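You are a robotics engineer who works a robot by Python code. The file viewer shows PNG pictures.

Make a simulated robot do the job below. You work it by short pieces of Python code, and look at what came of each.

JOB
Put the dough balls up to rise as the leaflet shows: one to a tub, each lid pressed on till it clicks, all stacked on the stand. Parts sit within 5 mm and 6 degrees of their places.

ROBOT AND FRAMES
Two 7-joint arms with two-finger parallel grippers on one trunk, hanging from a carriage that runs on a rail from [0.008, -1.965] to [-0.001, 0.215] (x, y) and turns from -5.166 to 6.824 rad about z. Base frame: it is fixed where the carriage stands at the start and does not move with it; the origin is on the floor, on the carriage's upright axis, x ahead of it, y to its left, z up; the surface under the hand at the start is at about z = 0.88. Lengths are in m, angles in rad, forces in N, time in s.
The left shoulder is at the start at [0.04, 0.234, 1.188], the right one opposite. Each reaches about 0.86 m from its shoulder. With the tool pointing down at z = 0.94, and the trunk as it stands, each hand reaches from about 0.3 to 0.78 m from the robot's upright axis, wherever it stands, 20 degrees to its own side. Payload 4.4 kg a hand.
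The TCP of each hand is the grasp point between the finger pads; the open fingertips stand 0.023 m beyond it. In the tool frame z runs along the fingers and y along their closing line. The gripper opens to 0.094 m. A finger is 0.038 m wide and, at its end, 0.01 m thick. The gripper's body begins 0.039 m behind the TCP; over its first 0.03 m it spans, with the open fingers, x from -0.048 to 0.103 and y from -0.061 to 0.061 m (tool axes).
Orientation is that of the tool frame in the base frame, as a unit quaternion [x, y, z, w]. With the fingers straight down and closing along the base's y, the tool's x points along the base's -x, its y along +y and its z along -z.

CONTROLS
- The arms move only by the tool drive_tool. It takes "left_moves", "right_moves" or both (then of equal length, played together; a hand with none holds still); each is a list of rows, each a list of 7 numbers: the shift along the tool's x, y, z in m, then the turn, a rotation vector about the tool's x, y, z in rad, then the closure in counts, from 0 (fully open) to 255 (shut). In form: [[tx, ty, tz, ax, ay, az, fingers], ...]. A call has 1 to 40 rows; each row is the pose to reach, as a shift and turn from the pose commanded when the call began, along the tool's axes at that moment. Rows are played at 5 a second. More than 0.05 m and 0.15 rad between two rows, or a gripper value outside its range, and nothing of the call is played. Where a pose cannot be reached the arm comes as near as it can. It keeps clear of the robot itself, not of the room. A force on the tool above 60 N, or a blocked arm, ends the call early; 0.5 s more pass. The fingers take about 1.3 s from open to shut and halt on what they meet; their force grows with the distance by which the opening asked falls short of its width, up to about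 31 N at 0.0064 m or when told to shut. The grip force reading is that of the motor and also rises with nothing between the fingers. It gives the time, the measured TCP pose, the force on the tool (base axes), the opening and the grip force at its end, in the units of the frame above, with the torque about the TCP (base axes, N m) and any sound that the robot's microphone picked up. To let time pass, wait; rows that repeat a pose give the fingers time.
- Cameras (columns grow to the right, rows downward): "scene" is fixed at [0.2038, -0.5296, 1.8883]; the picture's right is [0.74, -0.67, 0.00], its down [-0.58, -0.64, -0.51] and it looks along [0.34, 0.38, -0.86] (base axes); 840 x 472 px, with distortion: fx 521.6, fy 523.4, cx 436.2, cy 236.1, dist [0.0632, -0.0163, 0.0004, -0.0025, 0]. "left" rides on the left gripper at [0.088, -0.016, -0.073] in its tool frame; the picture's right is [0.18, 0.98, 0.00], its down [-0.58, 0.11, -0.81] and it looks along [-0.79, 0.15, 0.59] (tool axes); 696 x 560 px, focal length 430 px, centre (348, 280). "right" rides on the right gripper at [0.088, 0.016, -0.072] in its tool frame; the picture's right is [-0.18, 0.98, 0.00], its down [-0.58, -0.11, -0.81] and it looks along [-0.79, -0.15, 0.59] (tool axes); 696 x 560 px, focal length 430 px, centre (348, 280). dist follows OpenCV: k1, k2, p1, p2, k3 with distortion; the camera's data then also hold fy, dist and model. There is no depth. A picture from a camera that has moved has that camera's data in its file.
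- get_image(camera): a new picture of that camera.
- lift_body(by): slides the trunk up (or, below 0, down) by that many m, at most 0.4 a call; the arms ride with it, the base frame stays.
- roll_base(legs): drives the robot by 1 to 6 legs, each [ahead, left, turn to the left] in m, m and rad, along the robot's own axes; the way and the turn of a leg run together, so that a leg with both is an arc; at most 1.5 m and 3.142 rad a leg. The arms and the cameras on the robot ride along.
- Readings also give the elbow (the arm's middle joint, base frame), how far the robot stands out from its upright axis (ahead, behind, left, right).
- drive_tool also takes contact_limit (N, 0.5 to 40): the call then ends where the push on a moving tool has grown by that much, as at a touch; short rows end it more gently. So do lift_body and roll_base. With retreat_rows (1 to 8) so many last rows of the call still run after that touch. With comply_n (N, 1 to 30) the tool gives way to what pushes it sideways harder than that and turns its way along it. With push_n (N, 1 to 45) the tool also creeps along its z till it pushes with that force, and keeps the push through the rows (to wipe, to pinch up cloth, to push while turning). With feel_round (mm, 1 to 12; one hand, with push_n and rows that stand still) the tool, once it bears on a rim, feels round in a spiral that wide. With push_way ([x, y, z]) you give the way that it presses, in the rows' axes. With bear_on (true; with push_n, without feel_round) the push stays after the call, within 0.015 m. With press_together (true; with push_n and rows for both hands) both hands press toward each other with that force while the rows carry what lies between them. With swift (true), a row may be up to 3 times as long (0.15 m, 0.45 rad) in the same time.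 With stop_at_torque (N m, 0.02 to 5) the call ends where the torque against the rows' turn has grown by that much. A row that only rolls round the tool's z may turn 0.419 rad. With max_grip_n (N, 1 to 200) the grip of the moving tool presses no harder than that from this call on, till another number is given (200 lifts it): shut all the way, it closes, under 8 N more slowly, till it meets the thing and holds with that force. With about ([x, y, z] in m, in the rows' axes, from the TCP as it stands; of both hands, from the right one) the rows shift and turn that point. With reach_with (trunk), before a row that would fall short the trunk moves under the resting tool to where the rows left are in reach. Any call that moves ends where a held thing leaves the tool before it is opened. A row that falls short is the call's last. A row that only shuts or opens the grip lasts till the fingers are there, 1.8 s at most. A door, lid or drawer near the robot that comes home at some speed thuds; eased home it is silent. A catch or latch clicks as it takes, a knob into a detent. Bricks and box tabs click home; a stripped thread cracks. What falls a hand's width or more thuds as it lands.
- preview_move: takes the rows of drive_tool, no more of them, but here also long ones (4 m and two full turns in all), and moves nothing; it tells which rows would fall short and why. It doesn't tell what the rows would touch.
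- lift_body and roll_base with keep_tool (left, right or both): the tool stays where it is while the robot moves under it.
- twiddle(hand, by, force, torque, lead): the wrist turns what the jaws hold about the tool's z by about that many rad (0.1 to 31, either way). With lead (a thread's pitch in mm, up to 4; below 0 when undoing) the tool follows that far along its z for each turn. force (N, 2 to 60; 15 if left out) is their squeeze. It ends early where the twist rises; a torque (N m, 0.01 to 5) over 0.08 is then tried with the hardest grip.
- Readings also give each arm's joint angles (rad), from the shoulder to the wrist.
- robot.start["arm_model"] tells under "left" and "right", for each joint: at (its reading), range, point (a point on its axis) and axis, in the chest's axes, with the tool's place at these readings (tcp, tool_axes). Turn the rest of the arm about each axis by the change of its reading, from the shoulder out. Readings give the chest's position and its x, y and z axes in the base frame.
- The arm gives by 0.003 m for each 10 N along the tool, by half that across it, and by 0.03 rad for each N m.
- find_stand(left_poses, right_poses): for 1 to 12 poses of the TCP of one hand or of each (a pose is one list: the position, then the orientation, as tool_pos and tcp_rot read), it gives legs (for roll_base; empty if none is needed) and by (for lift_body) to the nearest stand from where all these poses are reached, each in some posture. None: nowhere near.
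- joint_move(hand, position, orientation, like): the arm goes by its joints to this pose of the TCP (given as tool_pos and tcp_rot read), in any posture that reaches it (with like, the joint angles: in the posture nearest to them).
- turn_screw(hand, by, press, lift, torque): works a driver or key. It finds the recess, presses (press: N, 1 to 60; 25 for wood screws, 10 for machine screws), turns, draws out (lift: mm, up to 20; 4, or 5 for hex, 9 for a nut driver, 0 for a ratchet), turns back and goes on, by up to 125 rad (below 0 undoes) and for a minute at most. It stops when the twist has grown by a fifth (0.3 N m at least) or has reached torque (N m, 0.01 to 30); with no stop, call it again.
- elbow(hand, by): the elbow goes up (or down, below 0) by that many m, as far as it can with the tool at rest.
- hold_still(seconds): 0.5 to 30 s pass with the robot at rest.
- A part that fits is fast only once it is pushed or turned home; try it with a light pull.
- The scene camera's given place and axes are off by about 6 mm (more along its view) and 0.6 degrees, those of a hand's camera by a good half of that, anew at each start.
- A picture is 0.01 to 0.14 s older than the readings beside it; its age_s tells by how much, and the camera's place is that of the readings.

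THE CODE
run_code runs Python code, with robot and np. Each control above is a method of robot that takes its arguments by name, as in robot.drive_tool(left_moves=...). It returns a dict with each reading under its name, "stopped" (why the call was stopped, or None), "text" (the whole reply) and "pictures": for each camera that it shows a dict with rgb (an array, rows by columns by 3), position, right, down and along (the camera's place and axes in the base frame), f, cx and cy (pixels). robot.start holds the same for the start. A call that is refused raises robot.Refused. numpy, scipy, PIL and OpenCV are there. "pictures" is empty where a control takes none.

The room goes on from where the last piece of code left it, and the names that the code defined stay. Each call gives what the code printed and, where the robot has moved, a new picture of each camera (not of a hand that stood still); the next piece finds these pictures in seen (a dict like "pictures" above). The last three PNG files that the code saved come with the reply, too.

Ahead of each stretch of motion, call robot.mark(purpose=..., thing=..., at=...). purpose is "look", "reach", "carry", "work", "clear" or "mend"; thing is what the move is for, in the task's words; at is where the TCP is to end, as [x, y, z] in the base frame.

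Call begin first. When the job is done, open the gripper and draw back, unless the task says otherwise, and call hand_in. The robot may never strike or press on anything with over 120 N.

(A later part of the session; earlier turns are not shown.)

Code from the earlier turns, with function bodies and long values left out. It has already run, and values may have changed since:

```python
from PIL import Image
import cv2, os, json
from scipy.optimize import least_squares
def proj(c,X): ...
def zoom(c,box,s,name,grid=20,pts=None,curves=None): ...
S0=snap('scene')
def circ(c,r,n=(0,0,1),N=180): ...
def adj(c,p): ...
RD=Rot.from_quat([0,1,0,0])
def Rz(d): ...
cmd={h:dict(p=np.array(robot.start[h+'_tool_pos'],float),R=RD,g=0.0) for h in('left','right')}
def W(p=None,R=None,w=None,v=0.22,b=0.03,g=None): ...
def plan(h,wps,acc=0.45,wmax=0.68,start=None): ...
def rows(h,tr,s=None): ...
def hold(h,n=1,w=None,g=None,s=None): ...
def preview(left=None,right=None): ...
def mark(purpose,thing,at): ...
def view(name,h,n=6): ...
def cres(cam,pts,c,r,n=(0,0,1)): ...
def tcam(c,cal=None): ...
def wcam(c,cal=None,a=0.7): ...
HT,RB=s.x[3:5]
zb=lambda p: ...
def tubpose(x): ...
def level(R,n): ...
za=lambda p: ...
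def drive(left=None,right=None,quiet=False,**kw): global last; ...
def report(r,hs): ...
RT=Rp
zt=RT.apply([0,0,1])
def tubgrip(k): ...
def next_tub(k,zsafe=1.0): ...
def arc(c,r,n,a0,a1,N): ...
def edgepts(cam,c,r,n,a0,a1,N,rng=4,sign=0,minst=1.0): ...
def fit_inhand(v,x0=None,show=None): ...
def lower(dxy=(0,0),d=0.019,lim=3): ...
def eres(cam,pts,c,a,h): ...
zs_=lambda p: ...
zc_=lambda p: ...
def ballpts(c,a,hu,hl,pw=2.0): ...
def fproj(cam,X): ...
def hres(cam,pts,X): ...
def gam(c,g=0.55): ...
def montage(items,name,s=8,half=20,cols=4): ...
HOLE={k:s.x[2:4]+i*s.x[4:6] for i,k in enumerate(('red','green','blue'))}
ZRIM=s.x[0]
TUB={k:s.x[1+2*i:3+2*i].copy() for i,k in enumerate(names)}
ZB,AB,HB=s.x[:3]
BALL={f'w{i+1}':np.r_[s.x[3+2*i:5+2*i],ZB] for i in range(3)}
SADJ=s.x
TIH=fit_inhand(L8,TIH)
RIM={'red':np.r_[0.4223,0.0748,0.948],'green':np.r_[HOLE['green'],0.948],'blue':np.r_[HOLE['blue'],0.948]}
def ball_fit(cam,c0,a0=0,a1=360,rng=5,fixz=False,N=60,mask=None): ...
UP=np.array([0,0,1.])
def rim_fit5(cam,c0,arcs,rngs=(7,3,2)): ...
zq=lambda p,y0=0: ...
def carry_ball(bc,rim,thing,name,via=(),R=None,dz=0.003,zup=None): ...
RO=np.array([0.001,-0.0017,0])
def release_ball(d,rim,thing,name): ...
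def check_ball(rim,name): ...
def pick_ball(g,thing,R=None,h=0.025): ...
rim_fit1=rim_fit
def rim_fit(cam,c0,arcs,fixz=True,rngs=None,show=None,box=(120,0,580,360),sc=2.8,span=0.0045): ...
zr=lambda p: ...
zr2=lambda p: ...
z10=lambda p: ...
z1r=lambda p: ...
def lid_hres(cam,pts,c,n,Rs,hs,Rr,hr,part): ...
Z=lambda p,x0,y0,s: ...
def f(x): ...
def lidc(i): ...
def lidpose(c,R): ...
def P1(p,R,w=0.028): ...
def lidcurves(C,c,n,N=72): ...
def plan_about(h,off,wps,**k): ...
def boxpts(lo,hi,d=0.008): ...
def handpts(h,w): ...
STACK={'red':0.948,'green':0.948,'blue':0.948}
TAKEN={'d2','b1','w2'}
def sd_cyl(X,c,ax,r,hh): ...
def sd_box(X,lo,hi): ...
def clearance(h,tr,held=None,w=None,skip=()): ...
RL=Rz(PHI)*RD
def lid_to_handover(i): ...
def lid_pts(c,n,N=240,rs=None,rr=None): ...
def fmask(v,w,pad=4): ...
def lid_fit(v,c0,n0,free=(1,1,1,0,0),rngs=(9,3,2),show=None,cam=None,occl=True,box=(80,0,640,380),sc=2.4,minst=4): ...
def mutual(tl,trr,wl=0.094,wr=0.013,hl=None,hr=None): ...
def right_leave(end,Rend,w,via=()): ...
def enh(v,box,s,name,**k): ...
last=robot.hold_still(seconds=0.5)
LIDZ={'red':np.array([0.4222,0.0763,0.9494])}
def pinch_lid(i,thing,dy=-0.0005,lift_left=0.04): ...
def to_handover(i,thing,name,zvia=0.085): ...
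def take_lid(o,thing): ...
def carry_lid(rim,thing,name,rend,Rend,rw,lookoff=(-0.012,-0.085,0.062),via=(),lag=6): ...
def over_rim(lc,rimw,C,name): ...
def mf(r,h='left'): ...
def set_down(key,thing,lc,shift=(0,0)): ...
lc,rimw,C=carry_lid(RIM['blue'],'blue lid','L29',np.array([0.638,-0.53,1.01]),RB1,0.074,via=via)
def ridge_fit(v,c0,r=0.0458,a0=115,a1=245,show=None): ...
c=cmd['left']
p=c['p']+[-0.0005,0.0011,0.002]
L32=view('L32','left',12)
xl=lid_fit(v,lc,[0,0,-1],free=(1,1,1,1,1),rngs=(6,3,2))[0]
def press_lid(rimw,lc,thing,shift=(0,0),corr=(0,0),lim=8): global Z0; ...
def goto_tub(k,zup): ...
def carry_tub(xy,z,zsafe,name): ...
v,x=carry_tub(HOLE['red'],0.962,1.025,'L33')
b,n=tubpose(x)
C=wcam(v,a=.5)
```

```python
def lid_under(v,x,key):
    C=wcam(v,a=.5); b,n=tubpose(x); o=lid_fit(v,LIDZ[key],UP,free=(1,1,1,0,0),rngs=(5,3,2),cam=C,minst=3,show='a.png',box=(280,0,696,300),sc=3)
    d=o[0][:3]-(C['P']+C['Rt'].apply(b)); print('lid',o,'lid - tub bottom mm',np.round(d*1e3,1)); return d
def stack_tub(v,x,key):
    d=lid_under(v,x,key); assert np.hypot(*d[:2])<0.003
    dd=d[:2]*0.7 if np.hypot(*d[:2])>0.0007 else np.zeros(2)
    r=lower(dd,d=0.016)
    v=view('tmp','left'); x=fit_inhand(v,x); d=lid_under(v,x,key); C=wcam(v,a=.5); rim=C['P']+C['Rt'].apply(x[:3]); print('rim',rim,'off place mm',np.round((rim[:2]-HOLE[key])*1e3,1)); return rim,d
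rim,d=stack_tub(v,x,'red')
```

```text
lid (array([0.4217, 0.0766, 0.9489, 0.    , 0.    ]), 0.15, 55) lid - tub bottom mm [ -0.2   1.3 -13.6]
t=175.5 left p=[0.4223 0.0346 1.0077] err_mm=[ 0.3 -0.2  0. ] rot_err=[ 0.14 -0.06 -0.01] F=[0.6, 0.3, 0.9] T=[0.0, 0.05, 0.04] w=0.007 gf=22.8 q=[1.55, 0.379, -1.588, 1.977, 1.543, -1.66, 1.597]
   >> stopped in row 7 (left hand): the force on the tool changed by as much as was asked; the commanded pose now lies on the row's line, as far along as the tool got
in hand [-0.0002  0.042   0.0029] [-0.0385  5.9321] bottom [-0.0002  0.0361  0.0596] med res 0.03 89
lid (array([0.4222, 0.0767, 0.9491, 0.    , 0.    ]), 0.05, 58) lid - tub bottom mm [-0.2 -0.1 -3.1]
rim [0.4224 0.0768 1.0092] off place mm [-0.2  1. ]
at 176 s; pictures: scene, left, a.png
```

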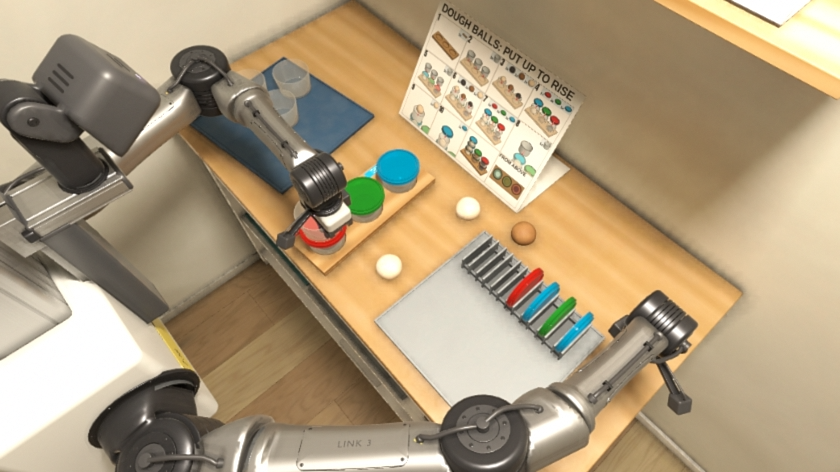

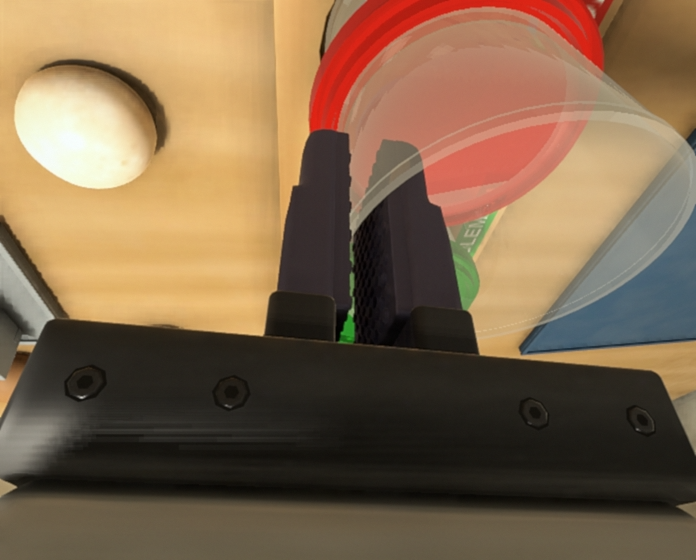

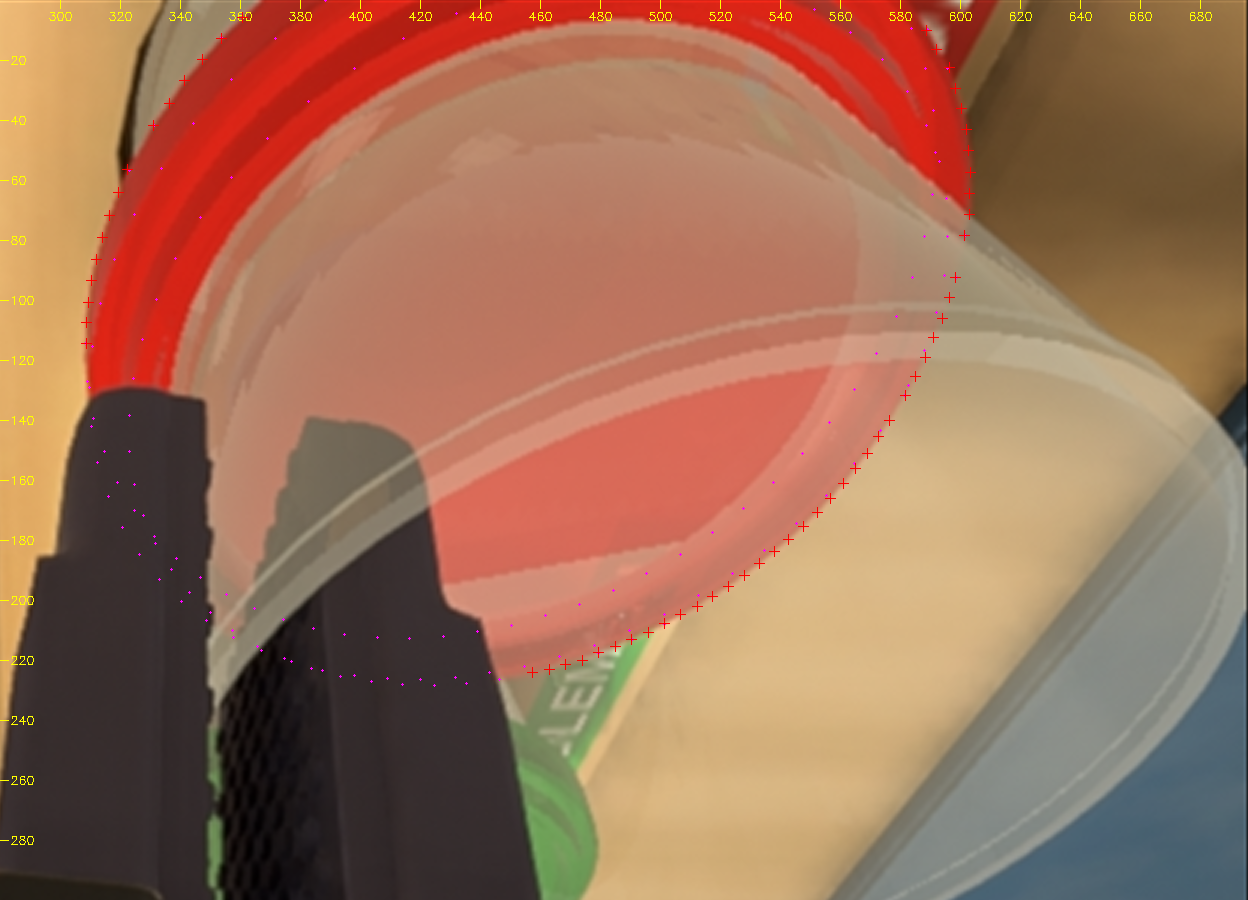

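```python
RIM['red']=rim.copy(); STACK['red']=rim[2]
def next_tub(k):
    p=cmd['left']['p'].copy(); g=tubgrip(k)
    mark('clear','tub',p-zt*0.05)
    drive(left=hold('left',1,w=0.028),quiet=True)
    mark('reach','tub',g)
    up=p-zt*0.055
    tr=plan('left',[W(up,v=0.12,b=0.015),W(np.r_[up[:2]+[0.01,0.13],up[2]],b=0.04),W(g-zt*0.07,RT,b=0.02),W(g,v=0.07)]); print(clearance('left',tr[3:]))
    drive(left=tr)
    v=view('tmp','left',4); print('tub before grip'); x=fit_inhand(v,TIH); assert np.abs(x[:3]-TIH[:3]).max()<0.006
next_tub('M')
v,x=carry_tub(HOLE['green']+[0.0003,0.0005],0.962,1.025,'L34')
d=lid_under(v,x,'green')
```

```text
{'red': (0.027, 2)}
t=180.3 left p=[0.5513 0.404  0.9426] err_mm=[-0.6 -1.7 -0. ] rot_err=[-0.04 -0.09 -0.01] F=[-0.2, -0.6, -1.3] T=[0.01, 0.0, 0.02] w=0.028 gf=0.0 q=[1.447, 1.009, -1.606, 1.574, 1.41, -1.487, 0.578]
tub before grip
in hand [-0.0005  0.0426  0.0028] [-0.158   6.1453] bottom [-0.0004  0.0365  0.0595] med res 0.05 86
t=181.9 left p=[0.5511 0.4042 0.9425] err_mm=[-0.8 -1.5 -0.1] rot_err=[ 0.08  0.15 -0.11] F=[0.1, -0.7, -0.1] T=[-0.02, -0.02, -0.01] w=0.0069 gf=22.2 q=[1.447, 1.009, -1.606, 1.573, 1.41, -1.491, 0.578]
in hand [-0.0003  0.042   0.0027] [0.0917 6.1198] bottom [-0.0004  0.036   0.0593] med res 0.11 87
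{'green': (0.007, 14), 'table': (0.016, 0), 'red': (0.018, 14), 'blue': (0.022, 14)}
t=185.3 left p=[0.5327 0.0417 1.0166] err_mm=[-0.7 -1.8 -0.6] rot_err=[ 0.3   0.04 -0.22] F=[-0.1, -0.1, -1.6] T=[-0.05, -0.01, 0.0] w=0.0068 gf=22.2 q=[1.559, 0.326, -1.557, 1.588, 1.525, -1.686, 1.257]
in hand [-0.0003  0.042   0.0026] [0.0655 6.1502] bottom [-0.0004  0.0359  0.0593] med res 0.2 89
tub bottom [0.5334 0.0849 0.962 ] axis [ 0.0011 -0.0048  1.    ]
lid (array([0.5334, 0.0856, 0.9493, 0.    , 0.    ]), 0.19, 50) lid - tub bottom mm [ -0.    0.6 -12.7]
at 185 s; pictures: scene, left, a.png
```

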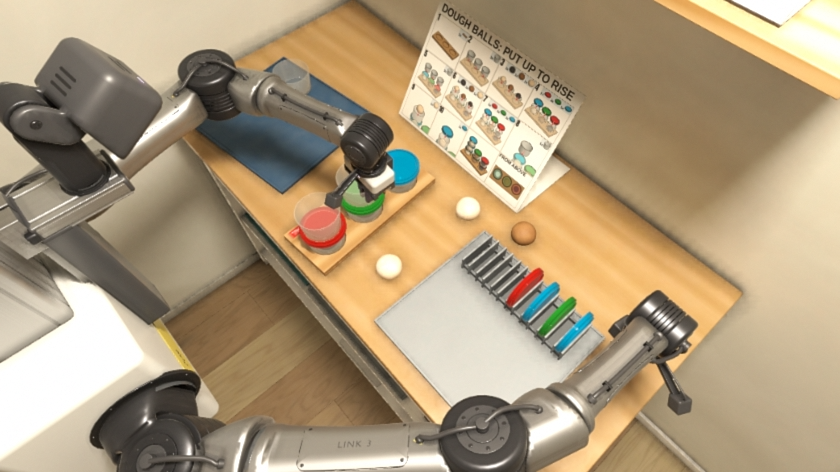

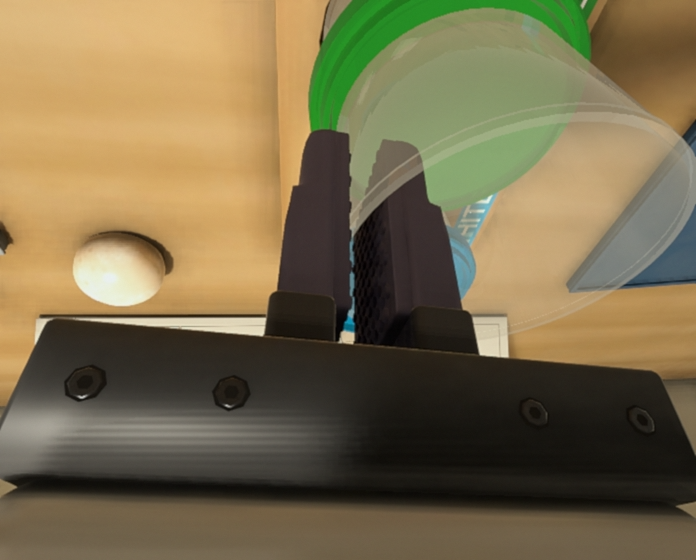

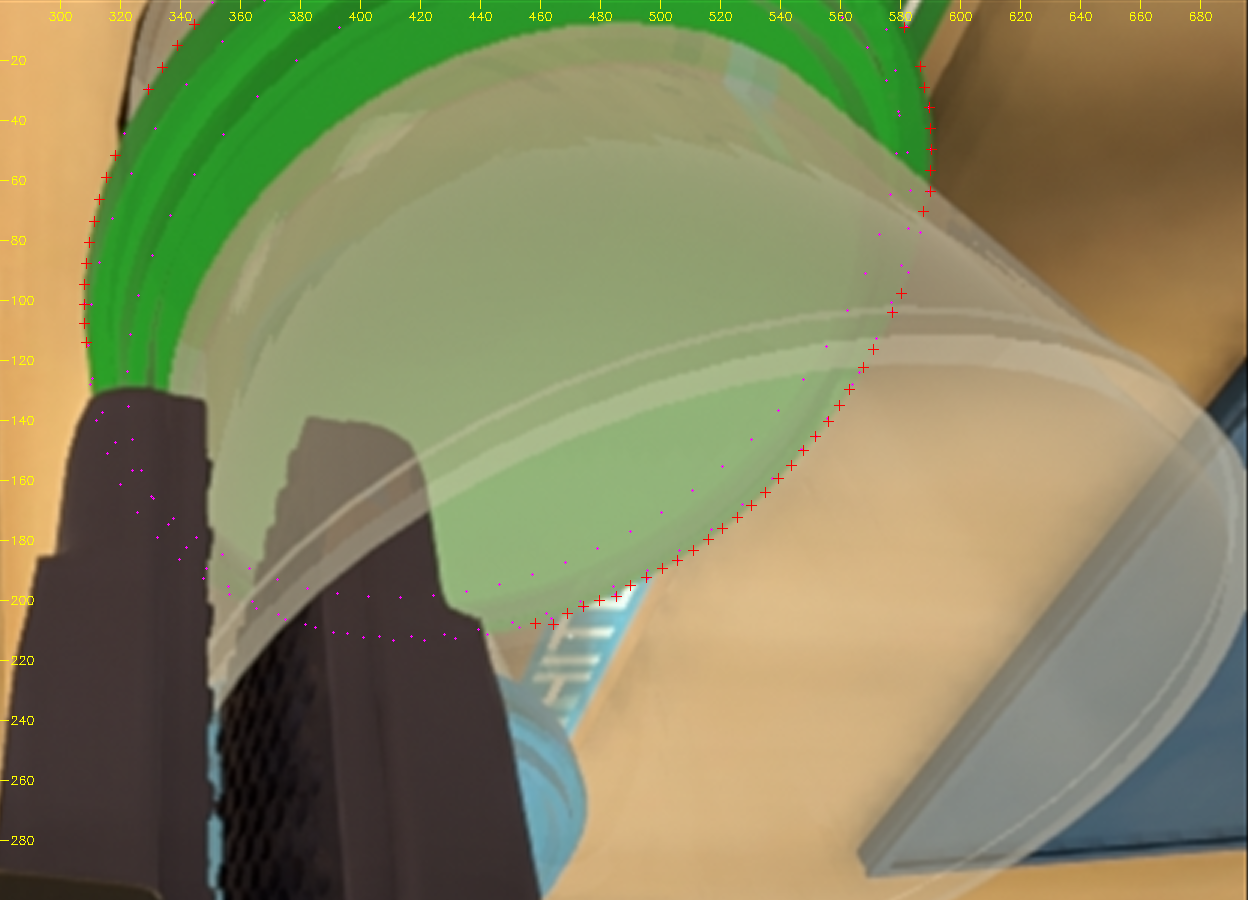

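```python
rim,d=stack_tub(v,x,'green'); assert -0.0045<d[2]<-0.002
RIM['green']=rim.copy(); STACK['green']=rim[2]
pD=zc_([(575,140),(590,188),(650,218),(740,220),(820,190),(852,145),(810,100)]); pE=zc_([(222,245),(270,298),(370,309),(460,285),(510,225),(505,165)])
for k,p in (('D',pD),('E',pE)):
    q=least_squares(lambda y:cres(adj(S0,SADJ),p,np.r_[y,ZRIM],0.046),TUB[k],x_scale=.01); print(k,TUB[k],q.x,np.round(q.fun,1)); TUB[k]=(TUB[k]+2*q.x)/3 if k=='D' else (TUB[k]+q.x)/2
next_tub('D')
v,x=carry_tub(HOLE['blue']+[0.0005,0.0005],0.962,1.025,'L35')
d=lid_under(v,x,'blue')
```

```text
lid (array([0.5334, 0.0856, 0.9493, 0.    , 0.    ]), 0.19, 50) lid - tub bottom mm [ -0.    0.6 -12.7]
t=187.1 left p=[0.5342 0.0423 1.0083] err_mm=[ 0.8 -1.2  0. ] rot_err=[ 0.3  -0.08 -0.23] F=[-0.1, -0.2, 0.6] T=[0.01, 0.03, 0.01] w=0.0068 gf=21.7 q=[1.543, 0.326, -1.564, 1.587, 1.511, -1.676, 1.257]
   >> stopped in row 7 (left hand): the force on the tool changed by as much as was asked; the commanded pose now lies on the row's line, as far along as the tool got
in hand [-0.0003  0.042   0.0025] [0.0321 6.0695] bottom [-0.0004  0.036   0.0592] med res 0.05 89
lid (array([0.534 , 0.0856, 0.9504, 0.    , 0.    ]), 0.05, 55) lid - tub bottom mm [-0.3  0.3 -3.1]
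rim [0.5343 0.0849 1.0105] off place mm [ 0.9 -0.2]
D [0.6341 0.5163] [0.6344 0.5184] [-1.9 -1.4 -1.3 -0.7  0.6  0.6 -4.5]
E [0.5369 0.5598] [0.535  0.5584] [-0.4 -0.2 -0.4  0.5 -0.1 -0.7]
{'green': (0.026, 2)}
t=192.1 left p=[0.6355 0.4744 0.9439] err_mm=[ 1.6 -1.2  1.3] rot_err=[ 0.2   0.15 -0.23] F=[0.4, 0.2, 0.9] T=[0.04, 0.01, 0.01] w=0.0279 gf=0.1 q=[1.456, 0.836, -1.587, 1.04, 1.447, -1.466, 0.215]
tub before grip
in hand [-0.0006  0.041   0.0006] [0.0066 6.0603] bottom [-0.0006  0.035   0.0573] med res 0.91 44
t=193.4 left p=[0.6355 0.4745 0.9438] err_mm=[ 1.6 -1.1  1.2] rot_err=[ 0.2   0.15 -0.23] F=[0.6, 1.0, 0.5] T=[0.0, -0.01, 0.0] w=0.0072 gf=21.0 q=[1.456, 0.836, -1.587, 1.038, 1.447, -1.466, 0.213]
in hand [-0.0002  0.0435  0.0018] [1.7484 7.3846] bottom [-0.002   0.0362  0.0583] med res 0.73 70
{'blue': (0.007, 15), 'table': (0.016, 0), 'green': (0.018, 15)}
t=197.0 left p=[0.6457 0.0504 1.0145] err_mm=[ 1.3 -1.1 -0.7] rot_err=[-0.05 -0.   -0.13] F=[0.2, 0.4, 0.3] T=[-0.04, 0.02, 0.03] w=0.0072 gf=19.7 q=[1.546, 0.143, -1.532, 1.011, 1.473, -1.703, 0.859]
in hand [-0.0009  0.0427  0.0015] [0.6673 6.8447] bottom [-0.0015  0.0359  0.0581] med res 0.38 74
tub bottom [0.6451 0.0939 0.9618] axis [ 0.0186 -0.0086  0.9998]
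lid (array([0.6449, 0.0949, 0.9507, 0.    , 0.    ]), 0.04, 57) lid - tub bottom mm [ -0.2   0.9 -11.1]
at 197 s; pictures: scene, left, a.png
```

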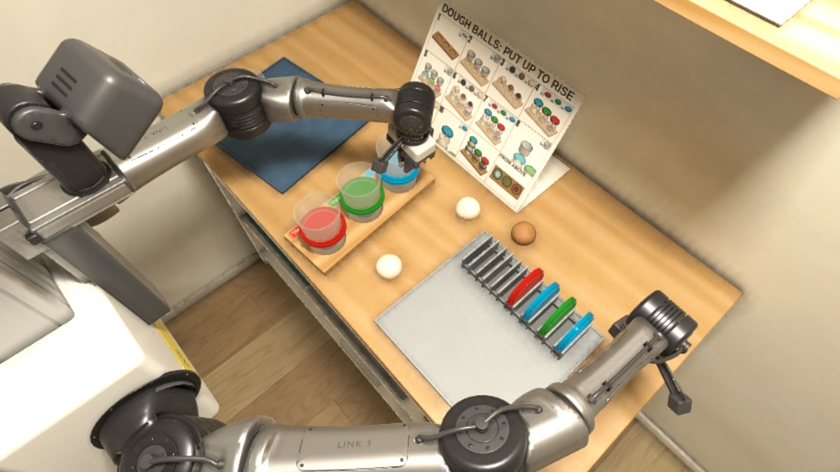

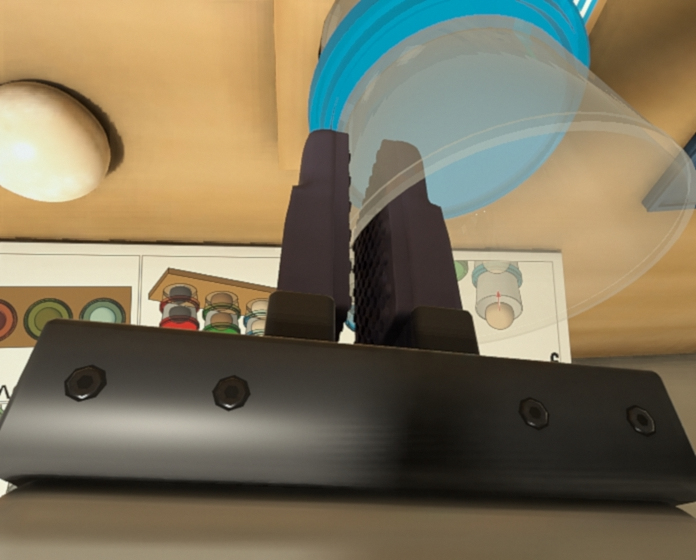

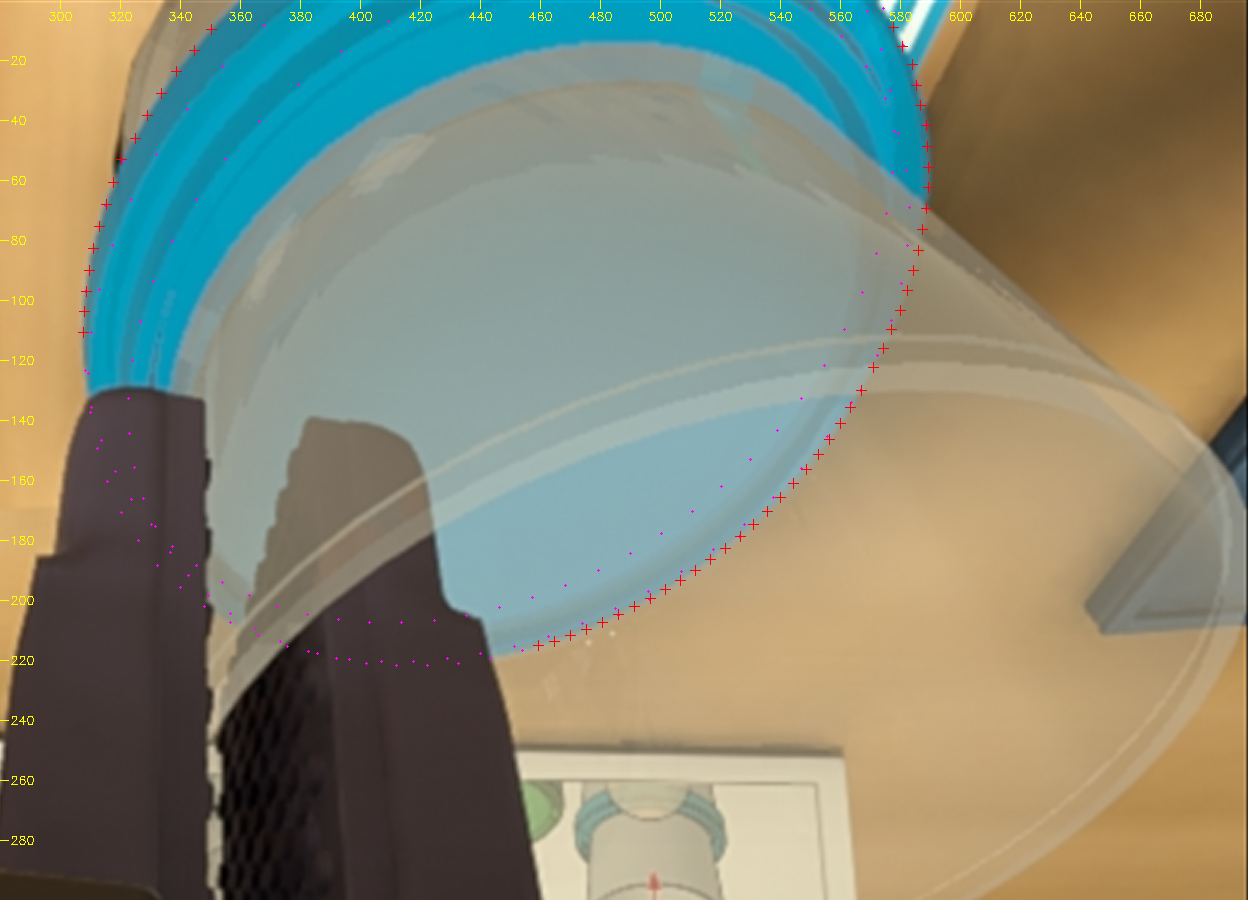

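```python
import io,contextlib
fit_inhand1=fit_inhand
def fit_inhand(v,x0=None,show=None):
    cam=tcam(v); best=None
    for dx in (0,-0.0015,0.0015,-0.003,0.003,-0.0045):
        with contextlib.redirect_stdout(io.StringIO()):
            try: x=fit_inhand1(v,np.array(TIH if (x0 is None or dx!=0) else x0)+[dx,0,0,0,0])
            except Exception: continue
        b,n=tubpose(x)
        e1=edgepts(cam,x[:3],0.0466,n,70,165,30,2); e2=edgepts(cam,x[:3],0.0443,n,-55,45,30,2,sign=1); e3=edgepts(cam,b,RB,n,-70,25,30,2)
        k=sum((np.abs(cres(cam,e,c,r,n))<0.6).sum() for e,c,r in((e1,x[:3],0.0466),(e2,x[:3],0.0443),(e3,b,RB)) if len(e))
        if best is None or k>best[0]: best=(k,x)
    return fit_inhand1(v,best[1],show)
x=fit_inhand(v,None,'b.png'); b,n=tubpose(x); C=wcam(v,a=.5); print('axis',C['Rt'].apply(n)); d=lid_under(v,x,'blue')
```

```text
in hand [-0.0015  0.0421  0.0015] [-0.0245  6.1714] bottom [-0.0015  0.0359  0.0582] med res 0.21 88
axis [ 0.0306 -0.0204  0.9993]
lid (array([0.6449, 0.0949, 0.9507, 0.    , 0.    ]), 0.04, 57) lid - tub bottom mm [ -0.2   0.8 -11. ]
at 197 s; pictures: b.png, a.png
```

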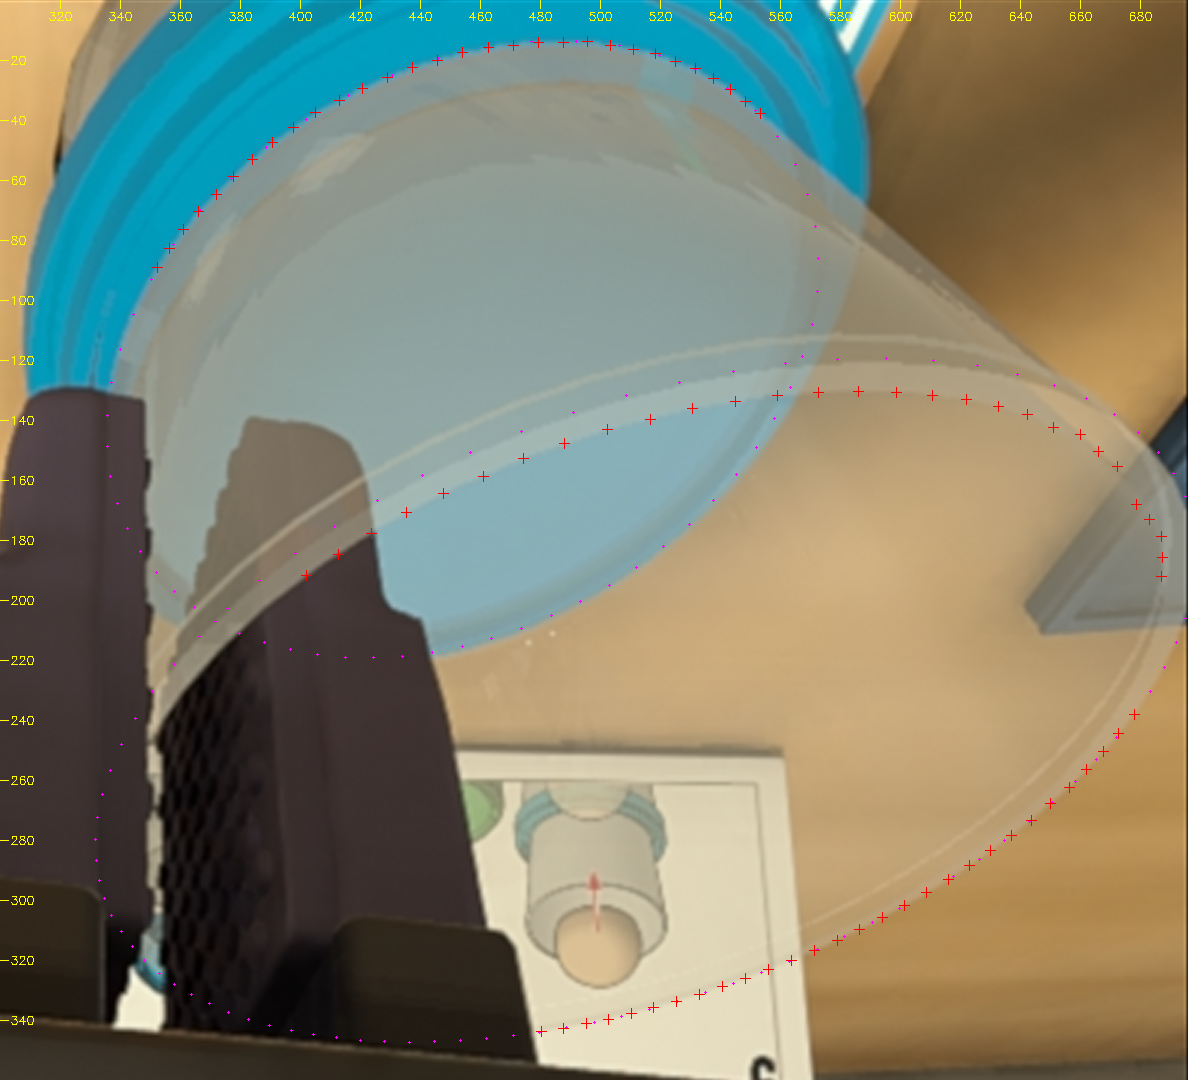

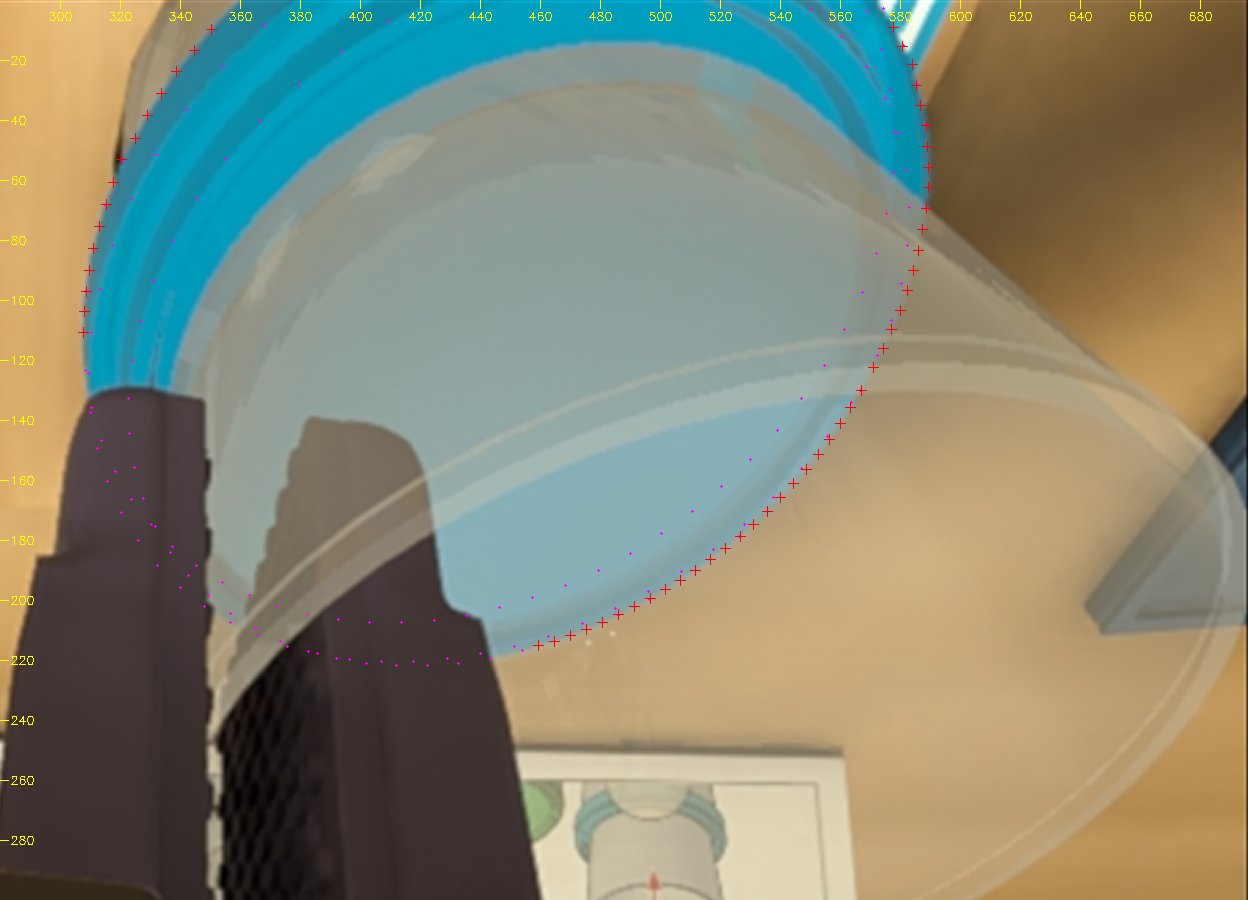

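```python
c=cmd['left']; Rn=level(c['R'],n); B=c['p']+c['R'].apply(b)
drive(left=plan_about('left',b,[W(B+[0,0.0005,0],Rn)]))
v=view('L36','left'); x=fit_inhand(v,x)
rim,d=stack_tub(v,x,'blue')
```

```text
t=197.8 left p=[0.644  0.0518 1.0144] err_mm=[ 1.3 -1.3 -1.7] rot_err=[ 0.25  0.15 -0.22] F=[0.3, 0.1, -0.4] T=[-0.03, 0.0, 0.04] w=0.0072 gf=20.7 q=[1.571, 0.169, -1.569, 1.061, 1.501, -1.66, 0.885]
in hand [-0.0015  0.0421  0.0015] [-0.0287  6.1688] bottom [-0.0015  0.036   0.0582] med res 0.22 87
lid (array([0.6446, 0.0949, 0.95  , 0.    , 0.    ]), 0.05, 58) lid - tub bottom mm [ -0.3   0.2 -11.4]
t=199.5 left p=[0.6434 0.0532 1.0061] err_mm=[0.7 0.1 0. ] rot_err=[ 0.25  0.15 -0.22] F=[0.0, 1.0, 1.1] T=[0.01, -0.01, -0.02] w=0.0072 gf=20.7 q=[1.559, 0.173, -1.571, 1.066, 1.491, -1.651, 0.888]
   >> stopped in row 6 (left hand): the force on the tool changed by as much as was asked; the commanded pose now lies on the row's line, as far along as the tool got
in hand [-0.0015  0.0421  0.0015] [-0.0013  6.1915] bottom [-0.0015  0.0359  0.0582] med res 0.06 88
lid (array([0.6449, 0.0948, 0.9491, 0.    , 0.    ]), 0.05, 61) lid - tub bottom mm [ 0.3 -0.6 -3.2]
rim [0.6447 0.0951 1.0093] off place mm [0.5 0.8]
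at 200 s; pictures: scene, left, a.png
```

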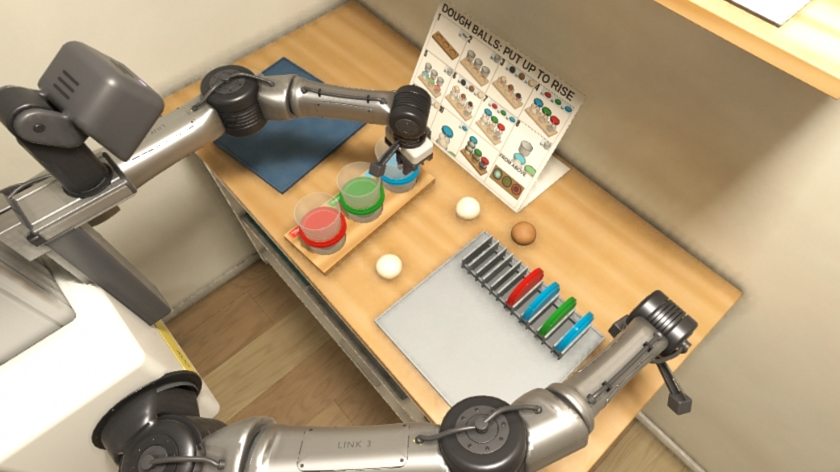

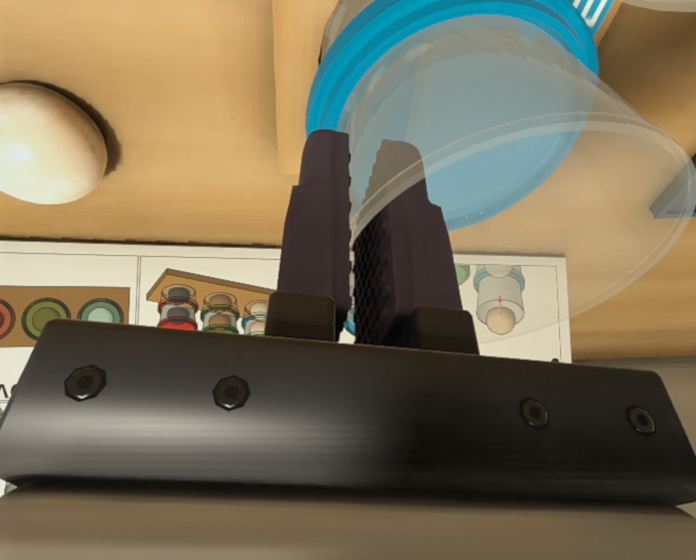

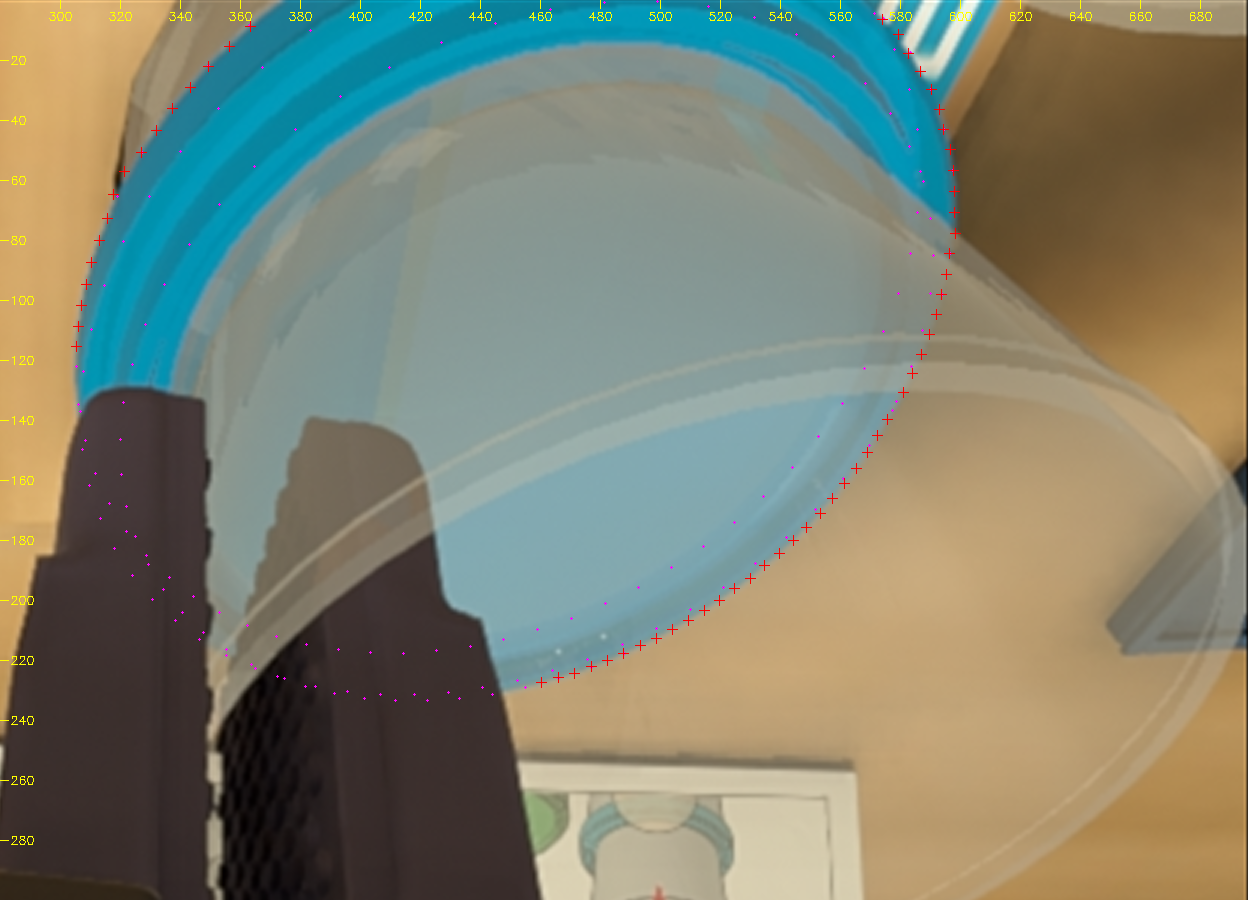

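```python
RIM['blue']=rim.copy()
for k in RIM: RIM[k][2]=1.0092; STACK[k]=1.0092
p=cmd['left']['p'].copy(); WAIT=np.array([0.52,0.27,1.11])
mark('clear','tub',WAIT)
drive(left=hold('left',1,w=0.028),quiet=True)
tl=plan('left',[W(p-zt*0.075,v=0.12,b=0.025),W(WAIT,RL)])
for q in tl[5:]: q['g']=0
g=BALL['d1']+[0,0,0.0175]
trr=plan('right',[W(g+[0,0,0.05],v=0.1,b=0.015),W(g,v=0.06)])
print(clearance('right',trr),clearance('left',tl[4:])); preview(left=tl,right=trr)
drive(left=tl,right=trr)
mark('reach','charcoal dough ball',g)
drive(right=hold('right',1,g=255),max_grip_n=8)
v=view('tmp','right',3); bc=ball_fit(tcam(v),[0,0,0.017]); print('ball in hand',bc[:2]); bc=bc[0]; TAKEN.add('d1')
```

```text
{'table': (0.006, 7), 'd1': (0.009, 7), 'lid0': (0.017, 7), 'rack': (0.025, 7)} {}
11 rows: every row is in reach
t=202.9 left p=[0.5204 0.2708 1.1102] err_mm=[0.4 0.8 0.2] rot_err=[-0.11 -0.   -0.3 ] F=[-0.1, 0.4, -0.7] T=[0.01, 0.04, -0.01] w=0.0939 gf=0.0 q=[1.656, 0.878, -1.407, 1.777, 1.674, -1.782, 0.998]
t=202.9 right p=[ 0.641  -0.5162  0.9082] err_mm=[-0.6  0.8 -0.8] rot_err=[ 0.15 -0.18  0.02] F=[0.7, 0.5, 0.0] T=[-0.01, -0.03, 0.03] w=0.0744 gf=0.1 q=[1.604, 0.757, -2.112, 0.785, 1.974, -1.23, -1.447]
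t=205.0 right p=[ 0.6414 -0.5159  0.9083] err_mm=[-0.2  1.1 -0.7] rot_err=[ 0.07 -0.09  0.02] F=[0.2, -0.1, 0.0] T=[0.02, 0.03, -0.02] w=0.0551 gf=6.2 q=[1.604, 0.756, -2.11, 0.782, 1.972, -1.23, -1.447]
ball in hand (array([ 0.001 , -0.0001,  0.0164]), np.float64(0.44267535512707656))
at 205 s; pictures: scene, right, left
```

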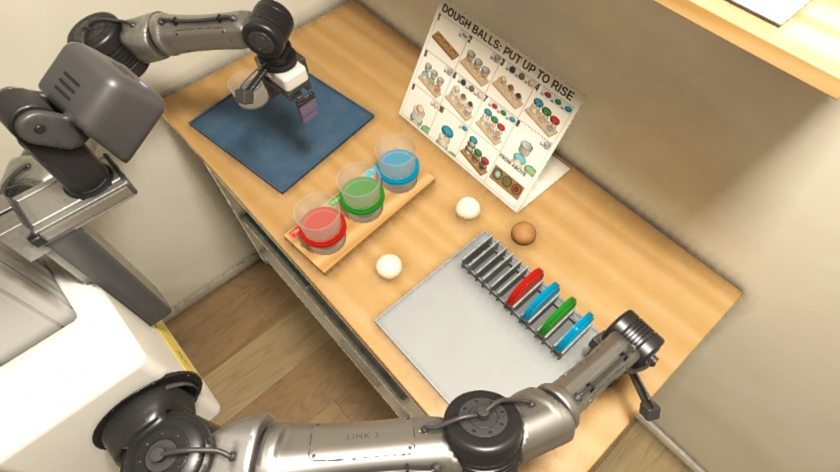

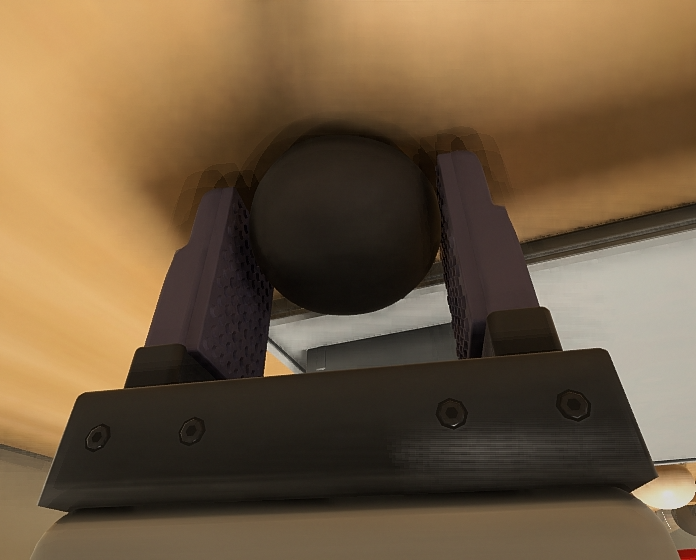

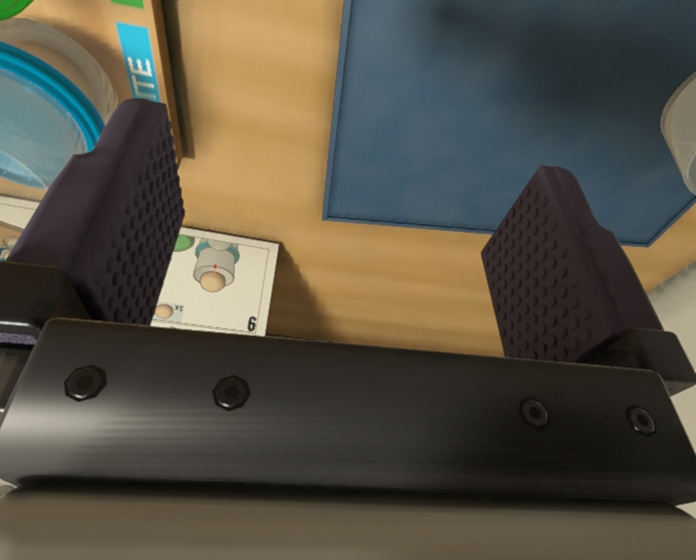

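```python
BALLP=ballpts([0,0,0.017],AB,0.013,HB)[::29]
def rim_fit(cam,c0,arcs,fixz=True,rngs=None,show=None,box=(120,0,580,360),sc=2.8,span=0.003):
    best=None
    for dx in np.arange(-span,span+1e-6,0.001):
        for dy in np.arange(-span,span+1e-6,0.0015):
            try: o=rim_fit1(cam,np.array(c0)+[dx,dy,0],arcs,True,rngs=(3,2))
            except Exception: continue
            k=0
            for r,a0,a1,sg in arcs:
                e=edgepts(cam,o[0],r,UP,a0,a1,max(6,int(abs(a1-a0)/3)),2,sg,2.0)
                if len(e): k+=(np.abs(cres(cam,e,o[0],r))<0.8).sum()*(1 if sg else 2)
            k-=np.linalg.norm((o[0]-c0)[:2])*1500
            if best is None or k>best[0]: best=(k,o[0])
    return rim_fit1(cam,best[1],arcs,fixz,rngs=(2.5,2),show=show,box=box,sc=sc)
def carry_ball(bc,rim,thing,name,via=(),R=None,dz=0.003,zup=None,yaw=0,tipdrop=0):
    p=cmd['right']['p']; R=R or cmd['right']['R']
    tgt=np.r_[rim[:2]-R.apply(bc)[:2],rim[2]+0.023+dz+tipdrop]; zs=tgt[2]+0.035
    tr=plan('right',[W(np.r_[p[:2],zup or zs-0.012],v=0.15,b=0.035)]+list(via)+[W(np.r_[tgt[:2]+[0,-0.09],zs],R,b=0.03),W(np.r_[tgt[:2],zs],b=0.018),W(tgt,v=0.07)])
    print(clearance('right',tr[2:-2],BALLP,0.055),min(mutual(hold('left'),tr)))
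    pr=robot.preview_move(right_moves=rows('right',tr)); assert 'every row is in reach' in pr['text'],pr['text']
    mark('carry',thing,tgt)
    drive(right=tr)
    v=view(name,'right'); C=wcam(v); bc=ball_fit(tcam(v),bc)
    o=rim_fit(C,rim,[(0.0443,140+yaw,220+yaw,1),(0.0466,235+yaw,265+yaw,0),(0.0466,100+yaw,130+yaw,0)],True,show='a.png')
    print('rim',o,'ball',C['P']+C['Rt'].apply(bc[0]),'in hand',bc[:2]); return o[0][:2]-(C['P']+C['Rt'].apply(bc[0]))[:2],o[0]
d,rimr=carry_ball(bc,RIM['red']+RO,'charcoal dough ball','R23',via=[W((0.50,-0.36,1.06),Rz(45)*RD,b=0.06)],R=RD,zup=1.03); print(d)
```

```text
{'red': (0.018, 18)} 0.076
t=209.9 right p=[0.4229 0.0769 1.0353] err_mm=[-1.4  1.7  0.1] rot_err=[0.11 0.11 0.  ] F=[-0.6, 0.9, -0.3] T=[0.0, 0.0, 0.02] w=0.0551 gf=5.9 q=[2.004, 0.051, -1.972, 1.766, 1.963, -1.147, 1.541]
rim (array([0.4227, 0.075 , 1.0092]), 0.51, 45) ball [0.4229 0.0756 1.019 ] in hand (array([ 0.0009, -0.0002,  0.0163]), np.float64(0.3293560780139578))
[-0.0002 -0.0006]
at 210 s; pictures: scene, right, a.png
```

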